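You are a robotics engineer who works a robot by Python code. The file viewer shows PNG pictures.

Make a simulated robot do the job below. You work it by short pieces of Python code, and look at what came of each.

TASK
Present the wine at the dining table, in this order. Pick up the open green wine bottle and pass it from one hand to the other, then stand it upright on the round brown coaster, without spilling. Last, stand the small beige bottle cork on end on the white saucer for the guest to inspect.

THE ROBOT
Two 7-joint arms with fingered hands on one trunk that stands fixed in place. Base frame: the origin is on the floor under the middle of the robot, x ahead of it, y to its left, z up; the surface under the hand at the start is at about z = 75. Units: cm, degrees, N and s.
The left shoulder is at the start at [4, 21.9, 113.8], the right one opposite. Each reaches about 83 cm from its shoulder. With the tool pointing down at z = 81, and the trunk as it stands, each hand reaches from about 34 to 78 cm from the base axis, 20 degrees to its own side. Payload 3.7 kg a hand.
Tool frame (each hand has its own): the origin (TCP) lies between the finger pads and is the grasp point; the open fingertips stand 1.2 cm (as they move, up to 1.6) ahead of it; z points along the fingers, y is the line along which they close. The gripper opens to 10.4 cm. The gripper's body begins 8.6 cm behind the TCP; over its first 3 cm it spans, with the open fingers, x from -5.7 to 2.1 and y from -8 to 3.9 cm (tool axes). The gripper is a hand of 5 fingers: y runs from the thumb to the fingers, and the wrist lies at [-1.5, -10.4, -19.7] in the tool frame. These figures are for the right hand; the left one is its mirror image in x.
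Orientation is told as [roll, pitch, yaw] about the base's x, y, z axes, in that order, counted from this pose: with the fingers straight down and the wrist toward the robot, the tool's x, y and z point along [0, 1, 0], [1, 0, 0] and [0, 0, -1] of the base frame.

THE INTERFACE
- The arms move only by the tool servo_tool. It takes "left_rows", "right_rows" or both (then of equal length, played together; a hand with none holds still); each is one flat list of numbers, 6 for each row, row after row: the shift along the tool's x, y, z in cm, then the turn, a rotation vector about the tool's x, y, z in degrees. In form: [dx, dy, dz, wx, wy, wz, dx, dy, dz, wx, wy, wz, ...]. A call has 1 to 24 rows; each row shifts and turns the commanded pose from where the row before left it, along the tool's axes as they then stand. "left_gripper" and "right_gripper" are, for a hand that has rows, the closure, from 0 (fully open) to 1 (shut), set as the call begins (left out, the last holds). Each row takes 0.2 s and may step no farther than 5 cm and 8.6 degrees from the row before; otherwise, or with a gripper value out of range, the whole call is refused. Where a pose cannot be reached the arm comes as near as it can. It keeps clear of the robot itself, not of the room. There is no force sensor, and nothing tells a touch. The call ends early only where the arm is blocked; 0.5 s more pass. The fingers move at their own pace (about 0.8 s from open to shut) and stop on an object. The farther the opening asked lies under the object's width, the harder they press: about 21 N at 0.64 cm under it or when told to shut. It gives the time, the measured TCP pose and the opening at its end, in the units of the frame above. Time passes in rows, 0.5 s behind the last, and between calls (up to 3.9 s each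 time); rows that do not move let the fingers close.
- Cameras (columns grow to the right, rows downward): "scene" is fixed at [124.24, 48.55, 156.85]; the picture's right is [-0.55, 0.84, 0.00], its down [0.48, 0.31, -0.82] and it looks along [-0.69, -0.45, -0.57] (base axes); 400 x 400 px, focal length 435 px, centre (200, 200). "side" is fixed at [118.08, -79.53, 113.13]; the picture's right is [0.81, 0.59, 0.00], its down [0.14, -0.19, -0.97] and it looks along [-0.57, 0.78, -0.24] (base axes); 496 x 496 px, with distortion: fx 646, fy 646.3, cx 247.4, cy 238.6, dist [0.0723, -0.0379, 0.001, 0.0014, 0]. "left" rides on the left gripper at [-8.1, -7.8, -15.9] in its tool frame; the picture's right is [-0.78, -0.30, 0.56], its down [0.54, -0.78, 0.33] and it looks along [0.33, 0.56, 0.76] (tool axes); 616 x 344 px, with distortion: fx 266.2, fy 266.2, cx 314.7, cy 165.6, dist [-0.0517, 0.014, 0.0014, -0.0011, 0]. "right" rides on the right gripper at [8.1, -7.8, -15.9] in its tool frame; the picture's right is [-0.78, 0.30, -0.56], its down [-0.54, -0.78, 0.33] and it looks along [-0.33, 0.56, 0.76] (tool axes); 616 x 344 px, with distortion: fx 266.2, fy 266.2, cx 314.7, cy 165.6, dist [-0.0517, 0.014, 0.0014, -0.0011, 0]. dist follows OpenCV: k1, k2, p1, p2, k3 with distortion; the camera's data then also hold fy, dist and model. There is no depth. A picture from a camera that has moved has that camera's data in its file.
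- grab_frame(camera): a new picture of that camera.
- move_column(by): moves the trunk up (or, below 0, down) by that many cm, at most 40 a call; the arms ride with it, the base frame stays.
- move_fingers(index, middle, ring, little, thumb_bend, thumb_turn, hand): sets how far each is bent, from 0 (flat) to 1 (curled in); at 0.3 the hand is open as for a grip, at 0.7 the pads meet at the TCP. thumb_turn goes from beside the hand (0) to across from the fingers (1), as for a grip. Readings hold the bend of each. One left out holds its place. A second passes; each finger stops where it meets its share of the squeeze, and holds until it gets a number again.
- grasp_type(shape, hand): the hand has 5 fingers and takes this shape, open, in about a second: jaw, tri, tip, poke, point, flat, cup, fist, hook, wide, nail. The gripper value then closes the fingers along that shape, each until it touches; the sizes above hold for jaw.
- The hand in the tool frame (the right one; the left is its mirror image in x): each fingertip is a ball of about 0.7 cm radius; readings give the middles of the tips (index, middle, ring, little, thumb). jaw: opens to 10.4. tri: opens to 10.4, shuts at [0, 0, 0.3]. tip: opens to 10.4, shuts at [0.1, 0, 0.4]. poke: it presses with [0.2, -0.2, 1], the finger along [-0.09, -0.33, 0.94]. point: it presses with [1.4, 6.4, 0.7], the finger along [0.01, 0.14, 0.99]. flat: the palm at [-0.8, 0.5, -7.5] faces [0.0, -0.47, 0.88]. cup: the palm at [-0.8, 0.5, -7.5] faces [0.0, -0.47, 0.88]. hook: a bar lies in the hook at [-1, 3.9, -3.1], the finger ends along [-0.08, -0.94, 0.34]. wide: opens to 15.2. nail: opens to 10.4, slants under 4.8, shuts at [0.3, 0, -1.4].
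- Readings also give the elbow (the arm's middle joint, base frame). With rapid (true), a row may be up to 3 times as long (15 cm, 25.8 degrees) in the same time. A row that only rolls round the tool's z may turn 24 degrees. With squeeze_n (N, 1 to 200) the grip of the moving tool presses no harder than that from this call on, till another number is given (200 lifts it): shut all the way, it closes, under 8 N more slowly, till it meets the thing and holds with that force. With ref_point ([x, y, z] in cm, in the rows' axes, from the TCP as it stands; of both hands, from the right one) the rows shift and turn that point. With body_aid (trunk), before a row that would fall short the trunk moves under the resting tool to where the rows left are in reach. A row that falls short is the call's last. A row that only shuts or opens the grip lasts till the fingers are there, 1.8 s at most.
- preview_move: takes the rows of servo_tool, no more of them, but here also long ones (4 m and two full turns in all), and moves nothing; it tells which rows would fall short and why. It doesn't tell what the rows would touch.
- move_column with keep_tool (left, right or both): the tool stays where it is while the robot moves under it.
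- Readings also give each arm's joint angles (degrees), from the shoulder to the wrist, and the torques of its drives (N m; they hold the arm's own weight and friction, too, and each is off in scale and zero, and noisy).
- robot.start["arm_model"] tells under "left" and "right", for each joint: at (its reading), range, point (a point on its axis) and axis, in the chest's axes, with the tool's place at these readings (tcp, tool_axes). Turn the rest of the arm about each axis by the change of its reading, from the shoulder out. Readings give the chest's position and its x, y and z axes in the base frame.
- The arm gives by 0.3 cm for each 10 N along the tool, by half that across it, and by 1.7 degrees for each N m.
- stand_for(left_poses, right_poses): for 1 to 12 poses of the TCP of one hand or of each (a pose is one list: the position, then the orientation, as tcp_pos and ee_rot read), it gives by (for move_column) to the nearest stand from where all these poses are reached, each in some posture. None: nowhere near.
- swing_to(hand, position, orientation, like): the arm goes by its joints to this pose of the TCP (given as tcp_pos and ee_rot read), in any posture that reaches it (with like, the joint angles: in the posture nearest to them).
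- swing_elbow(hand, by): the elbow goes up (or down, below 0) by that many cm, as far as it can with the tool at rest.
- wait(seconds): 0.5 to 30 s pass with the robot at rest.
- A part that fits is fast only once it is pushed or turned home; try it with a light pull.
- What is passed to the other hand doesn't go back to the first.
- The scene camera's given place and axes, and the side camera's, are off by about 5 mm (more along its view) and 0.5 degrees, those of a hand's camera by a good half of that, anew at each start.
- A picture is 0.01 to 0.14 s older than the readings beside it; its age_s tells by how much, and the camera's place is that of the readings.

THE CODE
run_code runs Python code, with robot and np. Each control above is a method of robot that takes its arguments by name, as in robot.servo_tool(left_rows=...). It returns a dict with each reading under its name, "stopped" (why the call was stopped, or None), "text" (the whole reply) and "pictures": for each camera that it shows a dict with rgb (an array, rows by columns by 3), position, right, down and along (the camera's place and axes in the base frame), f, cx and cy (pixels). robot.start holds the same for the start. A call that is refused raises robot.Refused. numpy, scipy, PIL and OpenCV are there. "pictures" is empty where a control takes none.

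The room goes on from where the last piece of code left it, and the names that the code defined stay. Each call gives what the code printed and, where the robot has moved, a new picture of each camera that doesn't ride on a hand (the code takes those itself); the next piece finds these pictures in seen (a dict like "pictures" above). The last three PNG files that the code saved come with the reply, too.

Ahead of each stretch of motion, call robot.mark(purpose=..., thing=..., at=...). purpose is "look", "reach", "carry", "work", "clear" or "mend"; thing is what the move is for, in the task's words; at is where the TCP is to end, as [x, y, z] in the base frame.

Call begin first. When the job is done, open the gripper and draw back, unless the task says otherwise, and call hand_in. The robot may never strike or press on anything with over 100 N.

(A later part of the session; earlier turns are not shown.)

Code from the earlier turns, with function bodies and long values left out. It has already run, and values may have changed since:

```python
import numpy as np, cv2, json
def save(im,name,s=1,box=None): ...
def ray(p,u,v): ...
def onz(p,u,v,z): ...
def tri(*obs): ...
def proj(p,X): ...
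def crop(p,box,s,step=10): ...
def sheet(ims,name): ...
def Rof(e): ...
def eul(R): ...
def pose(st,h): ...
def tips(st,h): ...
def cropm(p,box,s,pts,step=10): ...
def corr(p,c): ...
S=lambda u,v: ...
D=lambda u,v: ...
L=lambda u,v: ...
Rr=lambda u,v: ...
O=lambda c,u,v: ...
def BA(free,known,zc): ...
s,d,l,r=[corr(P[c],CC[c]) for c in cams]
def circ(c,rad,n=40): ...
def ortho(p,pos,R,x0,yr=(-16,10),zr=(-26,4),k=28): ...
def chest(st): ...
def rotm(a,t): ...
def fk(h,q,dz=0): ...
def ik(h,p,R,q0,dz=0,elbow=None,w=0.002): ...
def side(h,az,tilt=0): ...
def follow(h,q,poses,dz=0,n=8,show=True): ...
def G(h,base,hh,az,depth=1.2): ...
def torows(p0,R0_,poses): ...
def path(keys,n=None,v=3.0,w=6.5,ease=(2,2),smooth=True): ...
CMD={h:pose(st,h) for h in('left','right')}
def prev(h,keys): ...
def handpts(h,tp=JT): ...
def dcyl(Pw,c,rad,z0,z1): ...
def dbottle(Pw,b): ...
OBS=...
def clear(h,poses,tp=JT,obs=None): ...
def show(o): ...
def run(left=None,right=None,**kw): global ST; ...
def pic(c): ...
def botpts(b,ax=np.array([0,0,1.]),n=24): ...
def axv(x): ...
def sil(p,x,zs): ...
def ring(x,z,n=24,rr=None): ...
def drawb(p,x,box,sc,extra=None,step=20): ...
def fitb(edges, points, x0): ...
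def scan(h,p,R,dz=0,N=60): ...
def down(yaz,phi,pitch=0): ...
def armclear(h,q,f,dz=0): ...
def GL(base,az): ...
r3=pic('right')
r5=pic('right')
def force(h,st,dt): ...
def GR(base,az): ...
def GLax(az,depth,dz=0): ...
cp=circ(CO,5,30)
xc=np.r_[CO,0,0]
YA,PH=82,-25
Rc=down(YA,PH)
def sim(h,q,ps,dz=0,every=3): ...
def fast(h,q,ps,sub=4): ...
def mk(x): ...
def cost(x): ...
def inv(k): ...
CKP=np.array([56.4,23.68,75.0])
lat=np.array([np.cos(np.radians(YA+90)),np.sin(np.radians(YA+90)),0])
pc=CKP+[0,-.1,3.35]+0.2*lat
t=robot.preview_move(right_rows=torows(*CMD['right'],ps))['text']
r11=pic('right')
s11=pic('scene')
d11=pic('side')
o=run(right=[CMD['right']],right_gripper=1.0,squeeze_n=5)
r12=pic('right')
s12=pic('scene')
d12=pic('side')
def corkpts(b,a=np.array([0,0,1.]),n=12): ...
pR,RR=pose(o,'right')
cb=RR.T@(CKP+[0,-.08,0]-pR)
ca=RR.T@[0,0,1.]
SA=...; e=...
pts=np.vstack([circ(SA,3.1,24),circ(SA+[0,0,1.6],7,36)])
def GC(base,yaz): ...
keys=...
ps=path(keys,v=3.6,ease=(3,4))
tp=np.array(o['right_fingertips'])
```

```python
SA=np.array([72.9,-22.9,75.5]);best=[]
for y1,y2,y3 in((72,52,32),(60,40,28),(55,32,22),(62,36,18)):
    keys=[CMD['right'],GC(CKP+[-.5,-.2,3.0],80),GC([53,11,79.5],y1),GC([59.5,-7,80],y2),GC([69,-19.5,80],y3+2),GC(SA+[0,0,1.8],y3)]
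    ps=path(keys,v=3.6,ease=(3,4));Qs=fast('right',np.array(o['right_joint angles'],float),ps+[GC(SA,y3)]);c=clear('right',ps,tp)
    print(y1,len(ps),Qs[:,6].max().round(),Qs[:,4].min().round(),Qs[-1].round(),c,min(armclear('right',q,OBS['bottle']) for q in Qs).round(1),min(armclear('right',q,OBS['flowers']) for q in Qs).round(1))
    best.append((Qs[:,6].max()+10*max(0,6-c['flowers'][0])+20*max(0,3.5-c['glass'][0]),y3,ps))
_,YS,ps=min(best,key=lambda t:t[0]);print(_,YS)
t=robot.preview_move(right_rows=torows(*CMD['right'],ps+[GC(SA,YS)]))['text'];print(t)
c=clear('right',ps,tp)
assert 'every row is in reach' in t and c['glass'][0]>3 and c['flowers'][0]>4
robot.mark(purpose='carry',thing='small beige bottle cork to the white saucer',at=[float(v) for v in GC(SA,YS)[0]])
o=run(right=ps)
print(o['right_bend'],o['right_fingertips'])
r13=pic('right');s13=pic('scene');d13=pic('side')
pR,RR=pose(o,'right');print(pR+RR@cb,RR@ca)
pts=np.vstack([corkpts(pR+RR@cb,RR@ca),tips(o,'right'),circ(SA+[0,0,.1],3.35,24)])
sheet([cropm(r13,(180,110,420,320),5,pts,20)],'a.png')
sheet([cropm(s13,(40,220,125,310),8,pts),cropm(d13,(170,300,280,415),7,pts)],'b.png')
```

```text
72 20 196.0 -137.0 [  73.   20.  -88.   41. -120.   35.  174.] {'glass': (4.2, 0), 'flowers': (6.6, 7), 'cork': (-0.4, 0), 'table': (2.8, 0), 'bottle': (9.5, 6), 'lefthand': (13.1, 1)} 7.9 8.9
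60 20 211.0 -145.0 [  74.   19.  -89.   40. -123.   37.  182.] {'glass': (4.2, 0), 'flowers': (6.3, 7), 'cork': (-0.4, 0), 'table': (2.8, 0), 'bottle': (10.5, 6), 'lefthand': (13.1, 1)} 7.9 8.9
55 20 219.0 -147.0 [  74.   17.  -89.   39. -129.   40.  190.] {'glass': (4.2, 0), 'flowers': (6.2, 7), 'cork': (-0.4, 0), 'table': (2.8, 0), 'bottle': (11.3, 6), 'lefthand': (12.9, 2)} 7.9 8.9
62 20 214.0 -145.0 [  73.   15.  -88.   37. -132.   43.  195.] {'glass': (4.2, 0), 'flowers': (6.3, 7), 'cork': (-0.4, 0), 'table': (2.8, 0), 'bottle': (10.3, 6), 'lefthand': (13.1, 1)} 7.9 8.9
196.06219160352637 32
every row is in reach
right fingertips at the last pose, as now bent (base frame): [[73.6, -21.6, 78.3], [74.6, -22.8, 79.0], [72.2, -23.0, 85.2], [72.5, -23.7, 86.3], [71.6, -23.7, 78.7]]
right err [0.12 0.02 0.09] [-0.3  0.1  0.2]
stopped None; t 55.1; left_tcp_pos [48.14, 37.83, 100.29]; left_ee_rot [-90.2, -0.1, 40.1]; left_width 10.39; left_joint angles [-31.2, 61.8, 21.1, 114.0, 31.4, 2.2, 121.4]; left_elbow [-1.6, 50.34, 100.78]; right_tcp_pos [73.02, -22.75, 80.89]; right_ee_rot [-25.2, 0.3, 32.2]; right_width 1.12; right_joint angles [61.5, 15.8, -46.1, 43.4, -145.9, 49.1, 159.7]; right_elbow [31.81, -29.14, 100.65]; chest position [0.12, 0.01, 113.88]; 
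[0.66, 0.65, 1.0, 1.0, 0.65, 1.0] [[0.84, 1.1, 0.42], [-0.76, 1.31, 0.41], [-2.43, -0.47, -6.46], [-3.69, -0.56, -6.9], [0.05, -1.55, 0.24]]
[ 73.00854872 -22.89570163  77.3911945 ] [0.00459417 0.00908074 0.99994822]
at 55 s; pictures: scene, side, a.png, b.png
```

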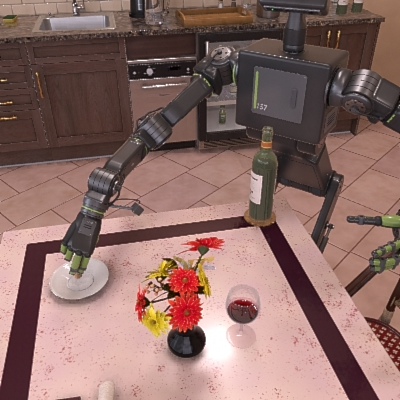

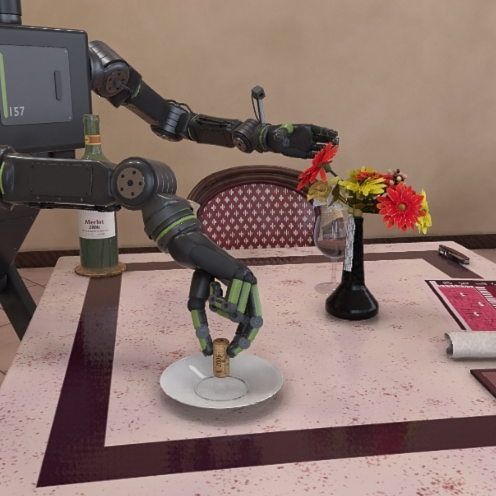

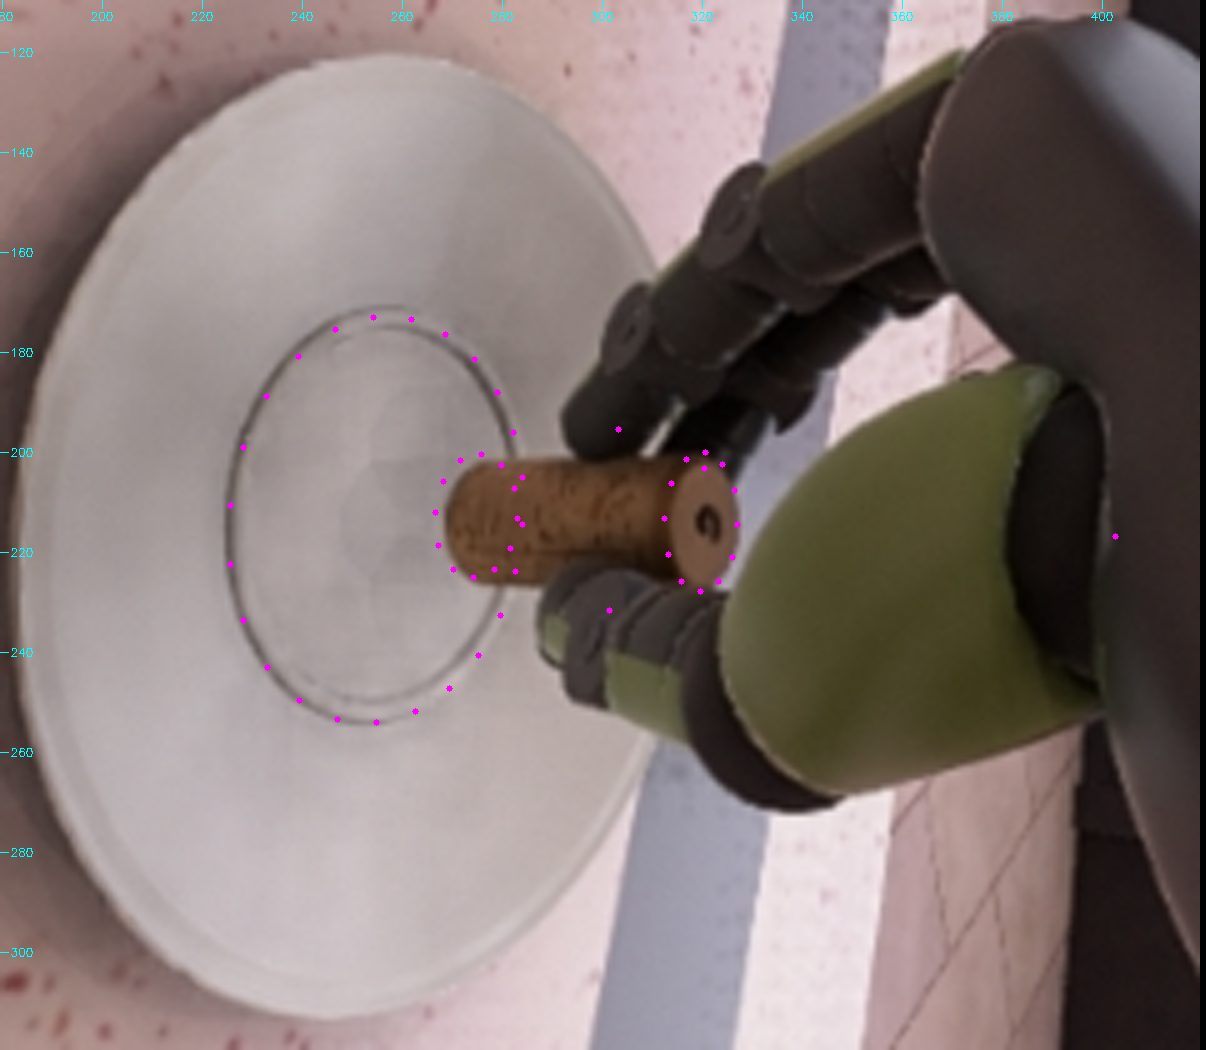

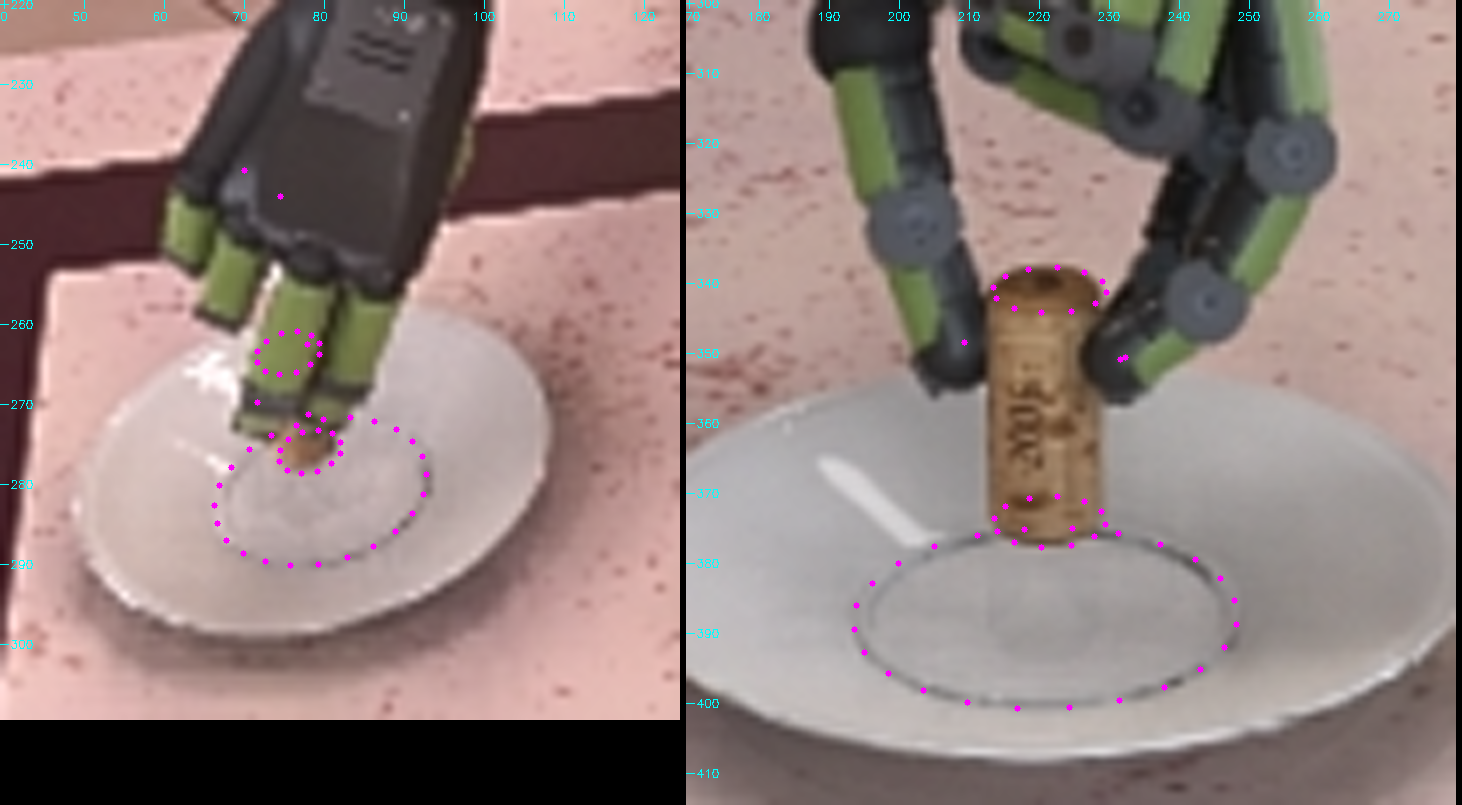

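```python
tq=np.array(o['right_joint torques'])
tg=(CMD['right'][0]+[-.05,0,-1.95],CMD['right'][1])
o=run(right=path([CMD['right'],tg],v=.55,ease=(0,2)))
print(force('right',o,np.array(o['right_joint torques'])-tq),o['right_fingertips'])
r14=pic('right');s14=pic('scene');d14=pic('side')
pR,RR=pose(o,'right');print(pR+RR@cb,RR@ca)
pts=np.vstack([corkpts(pR+RR@cb,RR@ca),tips(o,'right'),circ(SA+[0,0,.1],3.35,24)])
sheet([cropm(r14,(200,140,360,290),6,pts,20),crop(r14,(230,170,340,260),6)],'a.png')
sheet([cropm(d14,(170,310,280,415),7,pts),crop(d14,(170,310,280,415),7)],'b.png')
```

```text
right err [0.02 0.07 0.15] [-0.3 -0.1  0.3]
stopped None; t 56.2; left_tcp_pos [48.12, 37.83, 100.3]; left_ee_rot [-90.2, -0.1, 40.1]; left_width 10.39; left_joint angles [-31.1, 61.8, 21.1, 114.0, 31.4, 2.2, 121.4]; left_elbow [-1.6, 50.34, 100.78]; right_tcp_pos [72.87, -22.7, 79.0]; right_ee_rot [-25.3, 0.1, 32.3]; right_width 1.12; right_joint angles [60.3, 15.2, -46.2, 41.5, -146.3, 46.3, 159.5]; right_elbow [31.71, -28.7, 99.56]; chest position [0.08, 0.01, 113.88]; 
[-0.3 -0.3 -2.7] [[0.84, 1.1, 0.42], [-0.76, 1.31, 0.41], [-2.43, -0.47, -6.46], [-3.69, -0.56, -6.9], [-0.06, -1.58, 0.3]]
[ 72.87239042 -22.84435691  75.50112084] [6.95294321e-04 8.69878377e-03 9.99961923e-01]
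at 56 s; pictures: scene, side, a.png, b.png
```

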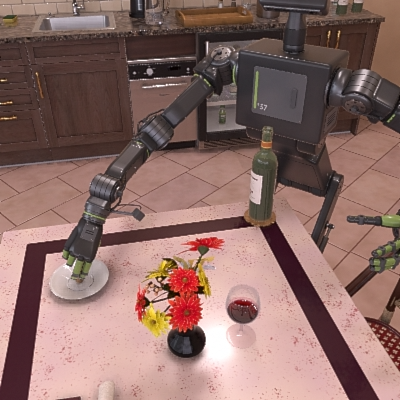

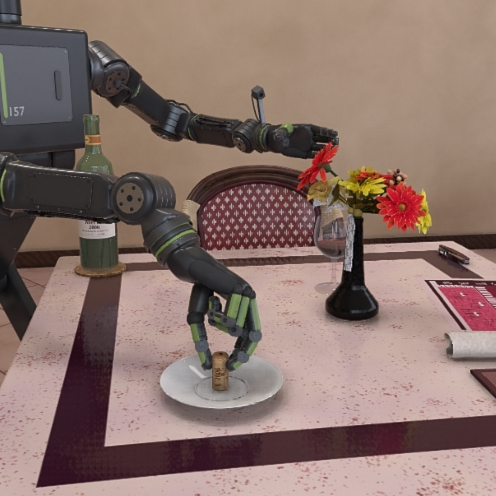

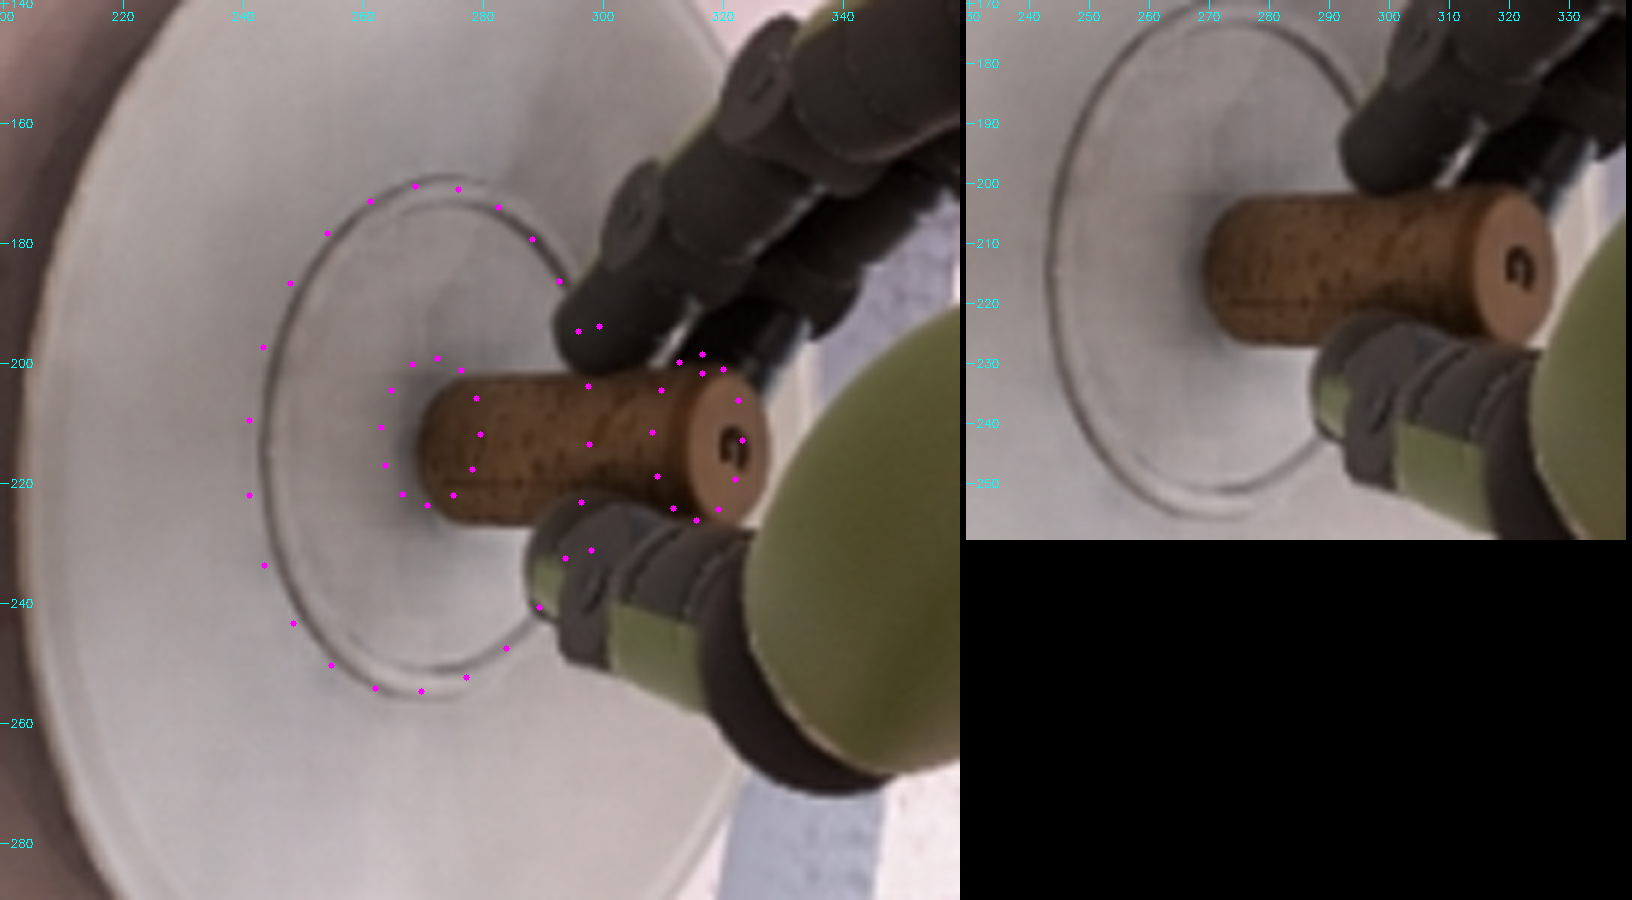

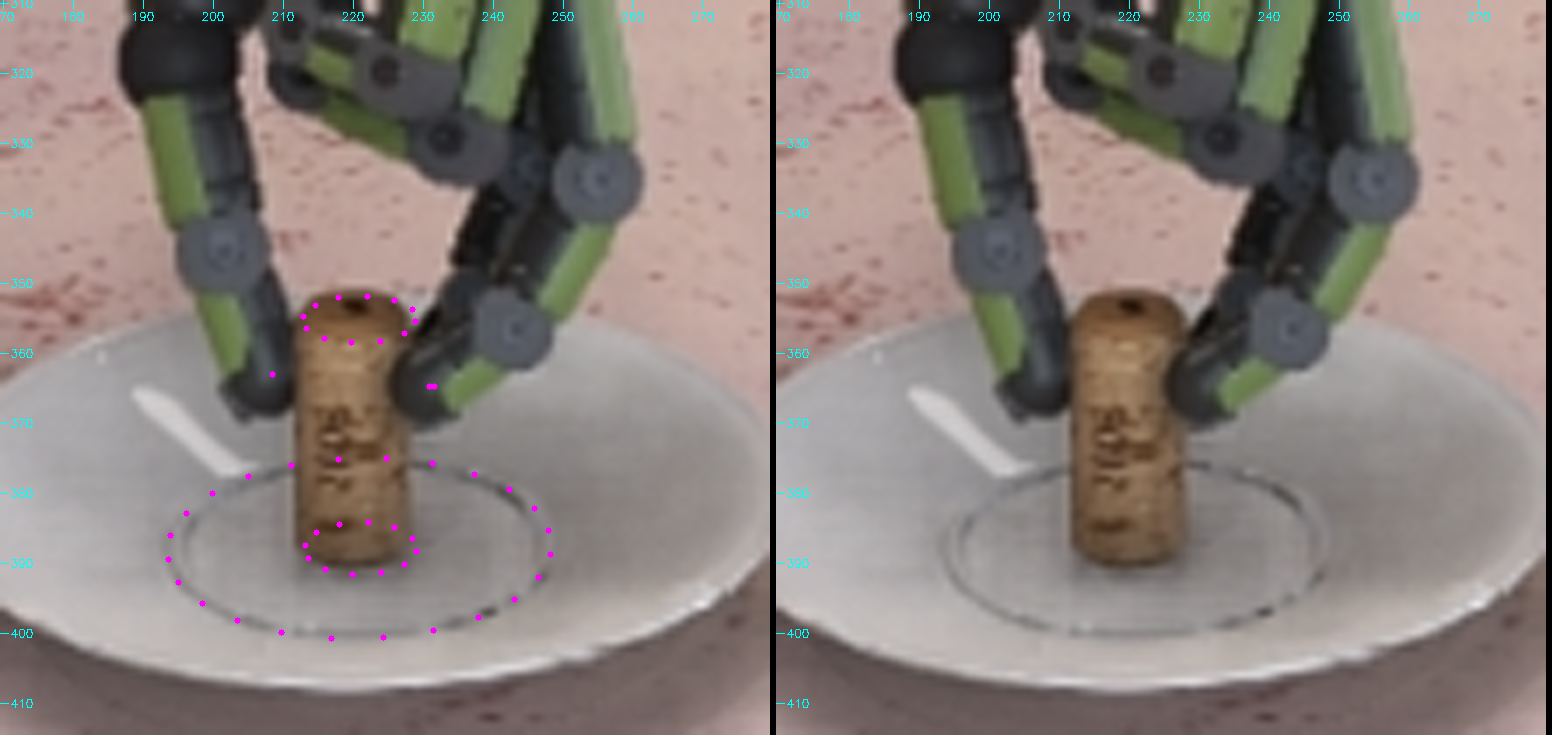

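```python
tq2=np.array(o['right_joint torques'])
o=run(right=[(CMD['right'][0]+[0,0,-.2],CMD['right'][1])])
print(force('right',o,np.array(o['right_joint torques'])-tq2))
r15=pic('right');d15=pic('side')
robot.mark(purpose='clear',thing='small beige bottle cork',at=[62.,-27.,94.])
o=run(right=[CMD['right']],right_gripper=0.45)
print(o['right_fingertips'])
r16=pic('right');d16=pic('side')
sheet([crop(r15,(230,150,350,280),6),crop(r16,(230,150,350,280),6)],'a.png')
sheet([crop(d15,(170,310,280,415),7),crop(d16,(170,310,280,415),7)],'b.png')
```

```text
right err [0.09 0.05 0.23] [-0.3 -0.2  0.3]
stopped None; t 56.8; left_tcp_pos [48.1, 37.84, 100.3]; left_ee_rot [-90.2, -0.1, 40.1]; left_width 10.39; left_joint angles [-31.0, 61.8, 20.9, 114.0, 31.4, 2.2, 121.4]; left_elbow [-1.6, 50.34, 100.78]; right_tcp_pos [72.94, -22.72, 78.88]; right_ee_rot [-25.3, 0.0, 32.3]; right_width 1.12; right_joint angles [60.3, 15.0, -46.2, 41.1, -146.2, 46.0, 159.3]; right_elbow [31.71, -28.7, 99.56]; chest position [0.16, 0.17, 113.91]; 
[-0.4  0.4 -2.7]
right err [0.02 0.07 0.1 ] [-0.3  0.1  0.3]
stopped None; t 58.1; left_tcp_pos [48.14, 37.82, 100.29]; left_ee_rot [-90.2, -0.1, 40.1]; left_width 10.39; left_joint angles [-31.1, 61.8, 21.0, 114.0, 31.4, 2.2, 121.4]; left_elbow [-1.6, 50.34, 100.78]; right_tcp_pos [72.87, -22.7, 78.75]; right_ee_rot [-25.2, 0.2, 32.3]; right_width 5.79; right_joint angles [60.1, 15.0, -46.2, 41.1, -146.3, 46.0, 159.4]; right_elbow [31.52, -28.76, 99.49]; chest position [0.18, 0.16, 113.85]; 
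[[0.83, 3.44, 0.39], [-0.77, 3.64, 0.38], [-2.52, -0.68, -5.6], [-3.57, -0.87, -6.3], [0.03, -3.71, 0.37]]
at 58 s; pictures: scene, side, a.png, b.png
```

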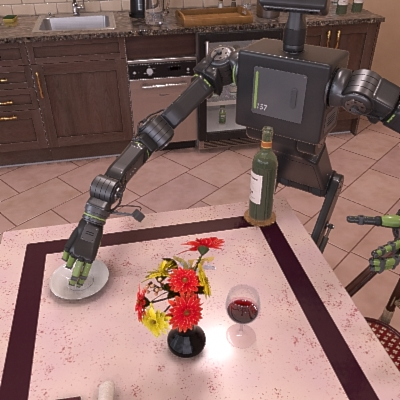

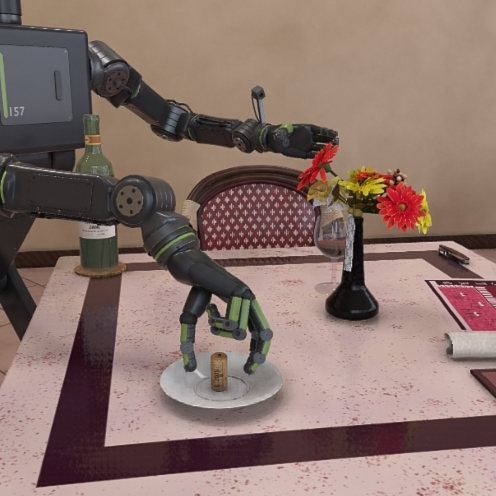

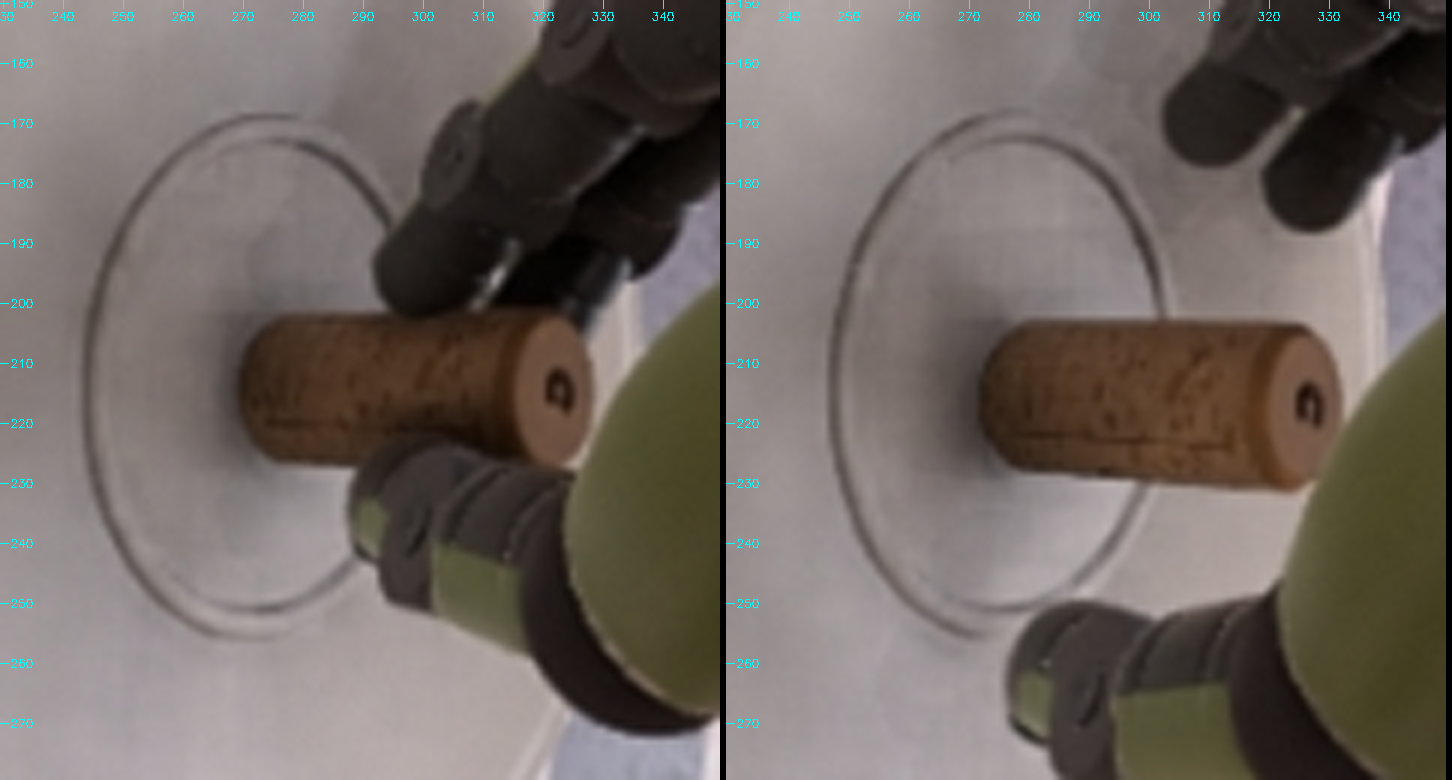

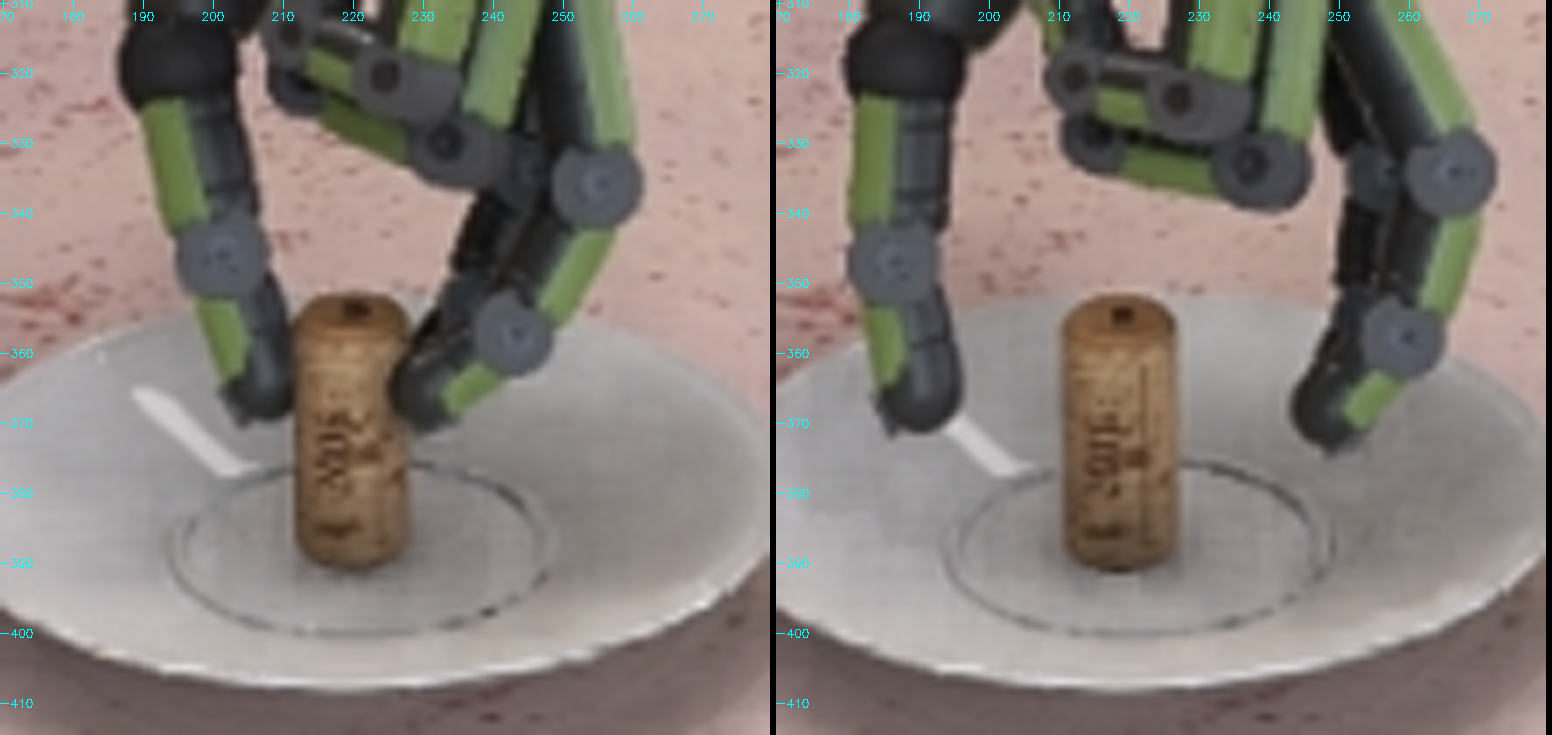

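```python
p0,Rq=CMD['right']
keys=[CMD['right'],(p0+[-.5,0,5],Rq),(np.array([65.,-26,93.]),down(30,-12))]
ps=path(keys,v=3.2,ease=(2,2))
OBS['cork']=lambda W:dcyl(W,SA,1.0,75.5,79.9)
print(len(ps),clear('right',ps,np.array(o['right_fingertips'])));q=sim('right',np.array(o['right_joint angles'],float),ps)
t=robot.preview_move(right_rows=torows(*CMD['right'],ps))['text'];print(t)
assert 'every row is in reach' in t
robot.mark(purpose='clear',thing='small beige bottle cork',at=[float(v) for v in ps[-1][0]])
o=run(right=ps,right_gripper=0.0)
sF=pic('scene');dF=pic('side');rF=pic('right')
big=lambda p,k:cv2.resize(p['rgb'],None,fx=k,fy=k,interpolation=cv2.INTER_CUBIC)
sheet([big(s,2),big(sF,2)],'a.png');sheet([big(d,1.6),big(dF,1.6)],'b.png')
sheet([drawb(sF,xc,(225,100,305,235),5,cp),drawb(dF,xc,(50,90,150,290),4,cp),crop(dF,(150,320,295,420),5)],'c.png')
```

```text
8 {'glass': (29.4, 0), 'flowers': (16.0, 1), 'cork': (1.8, 0), 'table': (3.2, 0), 'bottle': (33.5, 5), 'lefthand': (47.7, 2)}
0 [ 73. -23.  80.] [  61.   15.  -46.   42. -146.   47.  160.] 0.0 elbow [ 32. -29. 100.] bot 21.9
3 [ 71. -23.  87.] [  62.   22.  -44.   58. -144.   61.  164.] 0.0 elbow [ 31. -32. 101.] bot 23.6
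6 [ 66. -26.  93.] [  61.   31.  -38.   73. -133.   74.  167.] 0.0 elbow [ 29. -37. 102.] bot 24.9
7 [ 65. -26.  93.] [  61.   32.  -37.   74. -132.   76.  168.] 0.0 elbow [ 29. -38. 102.] bot 25.0
every row is in reach
right fingertips at the last pose, as now bent (base frame): [[67.7, -23.6, 92.4], [68.6, -24.9, 92.8], [65.1, -27.5, 99.0], [65.3, -28.4, 99.9], [61.9, -27.9, 92.7]]
right err [-0.15 -0.04  0.01] [-0.1  0.1  0.1]
stopped None; t 60.2; left_tcp_pos [48.15, 37.81, 100.29]; left_ee_rot [-90.2, -0.1, 40.1]; left_width 10.39; left_joint angles [-31.3, 62.1, 21.4, 114.1, 31.6, 2.0, 121.6]; left_elbow [-1.65, 50.15, 100.74]; right_tcp_pos [64.85, -26.04, 93.01]; right_ee_rot [-12.0, 0.1, 30.1]; right_width 10.29; right_joint angles [61.1, 32.7, -37.5, 74.8, -131.0, 76.0, 168.2]; right_elbow [28.57, -37.97, 101.81]; chest position [0.17, 0.11, 113.66];
at 60 s; pictures: scene, side, a.png, b.png, c.png
```

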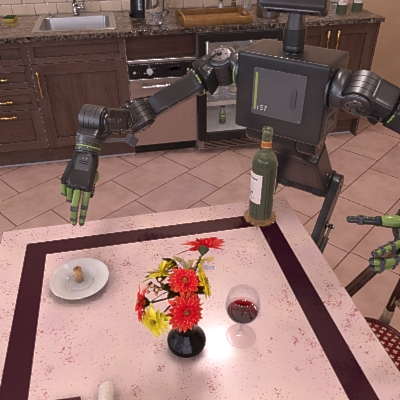

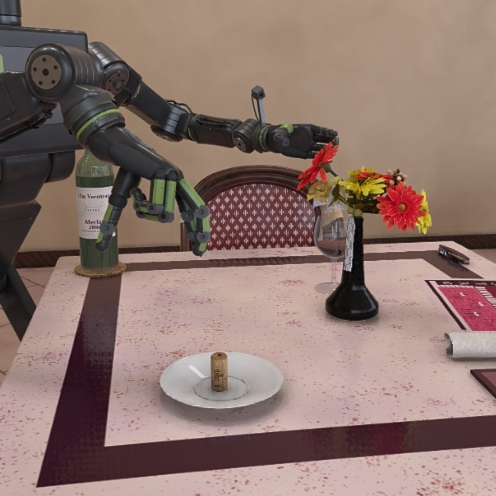

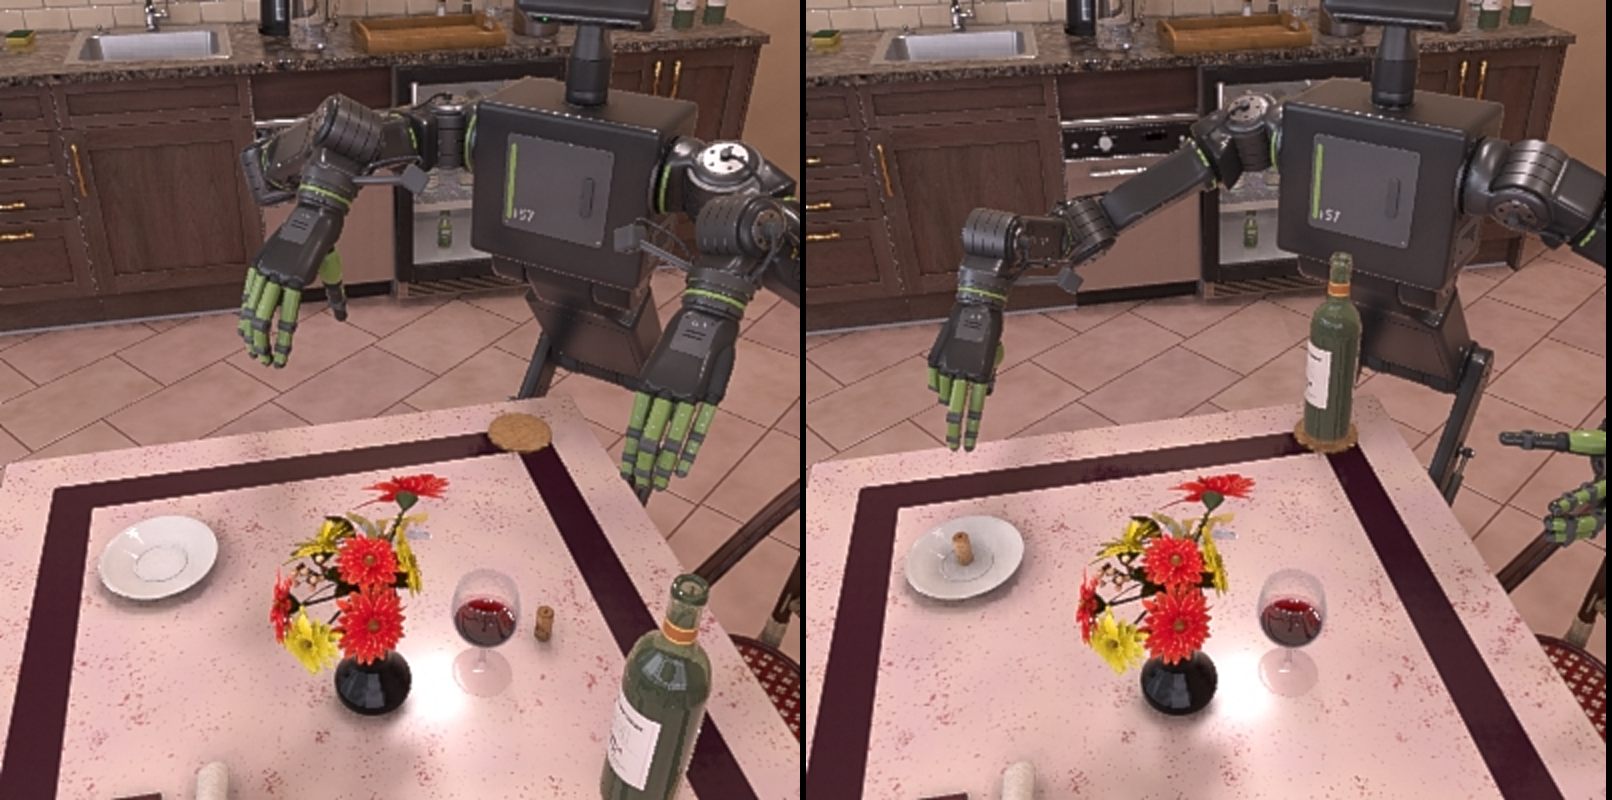

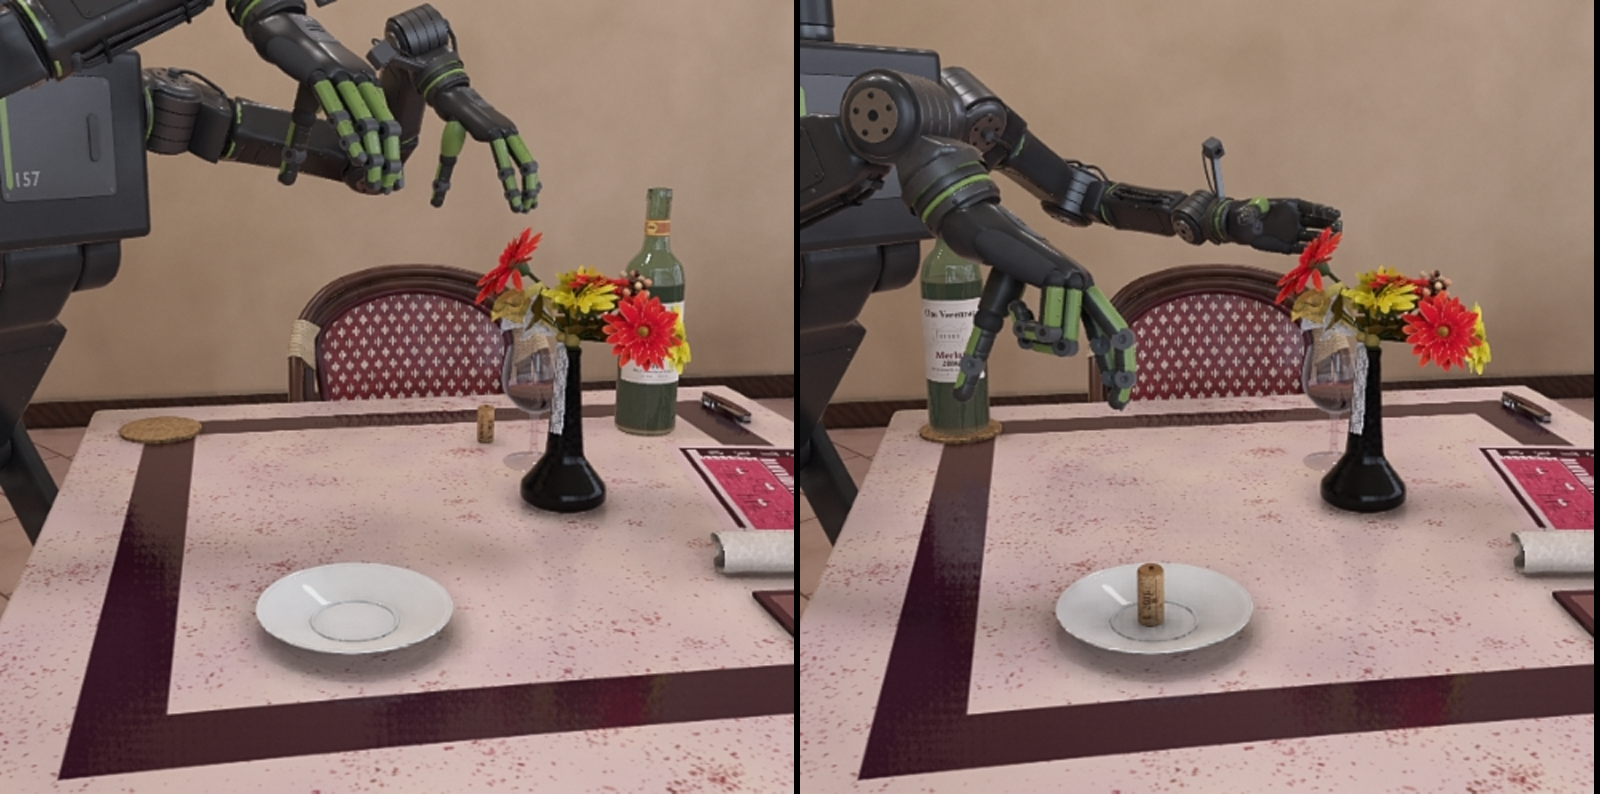

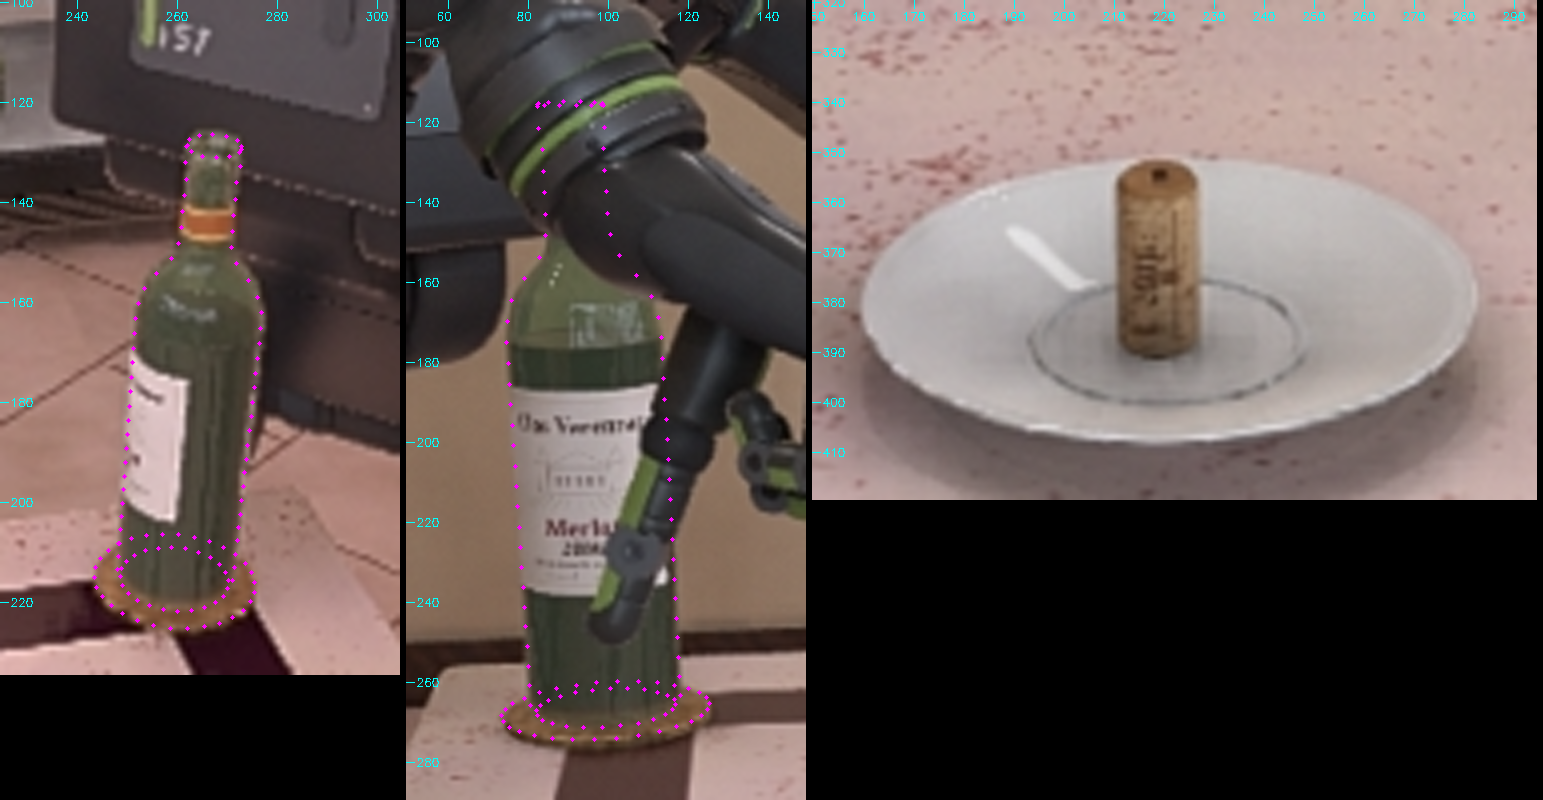

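Request:
hand_in()

```text
Handed in.
```

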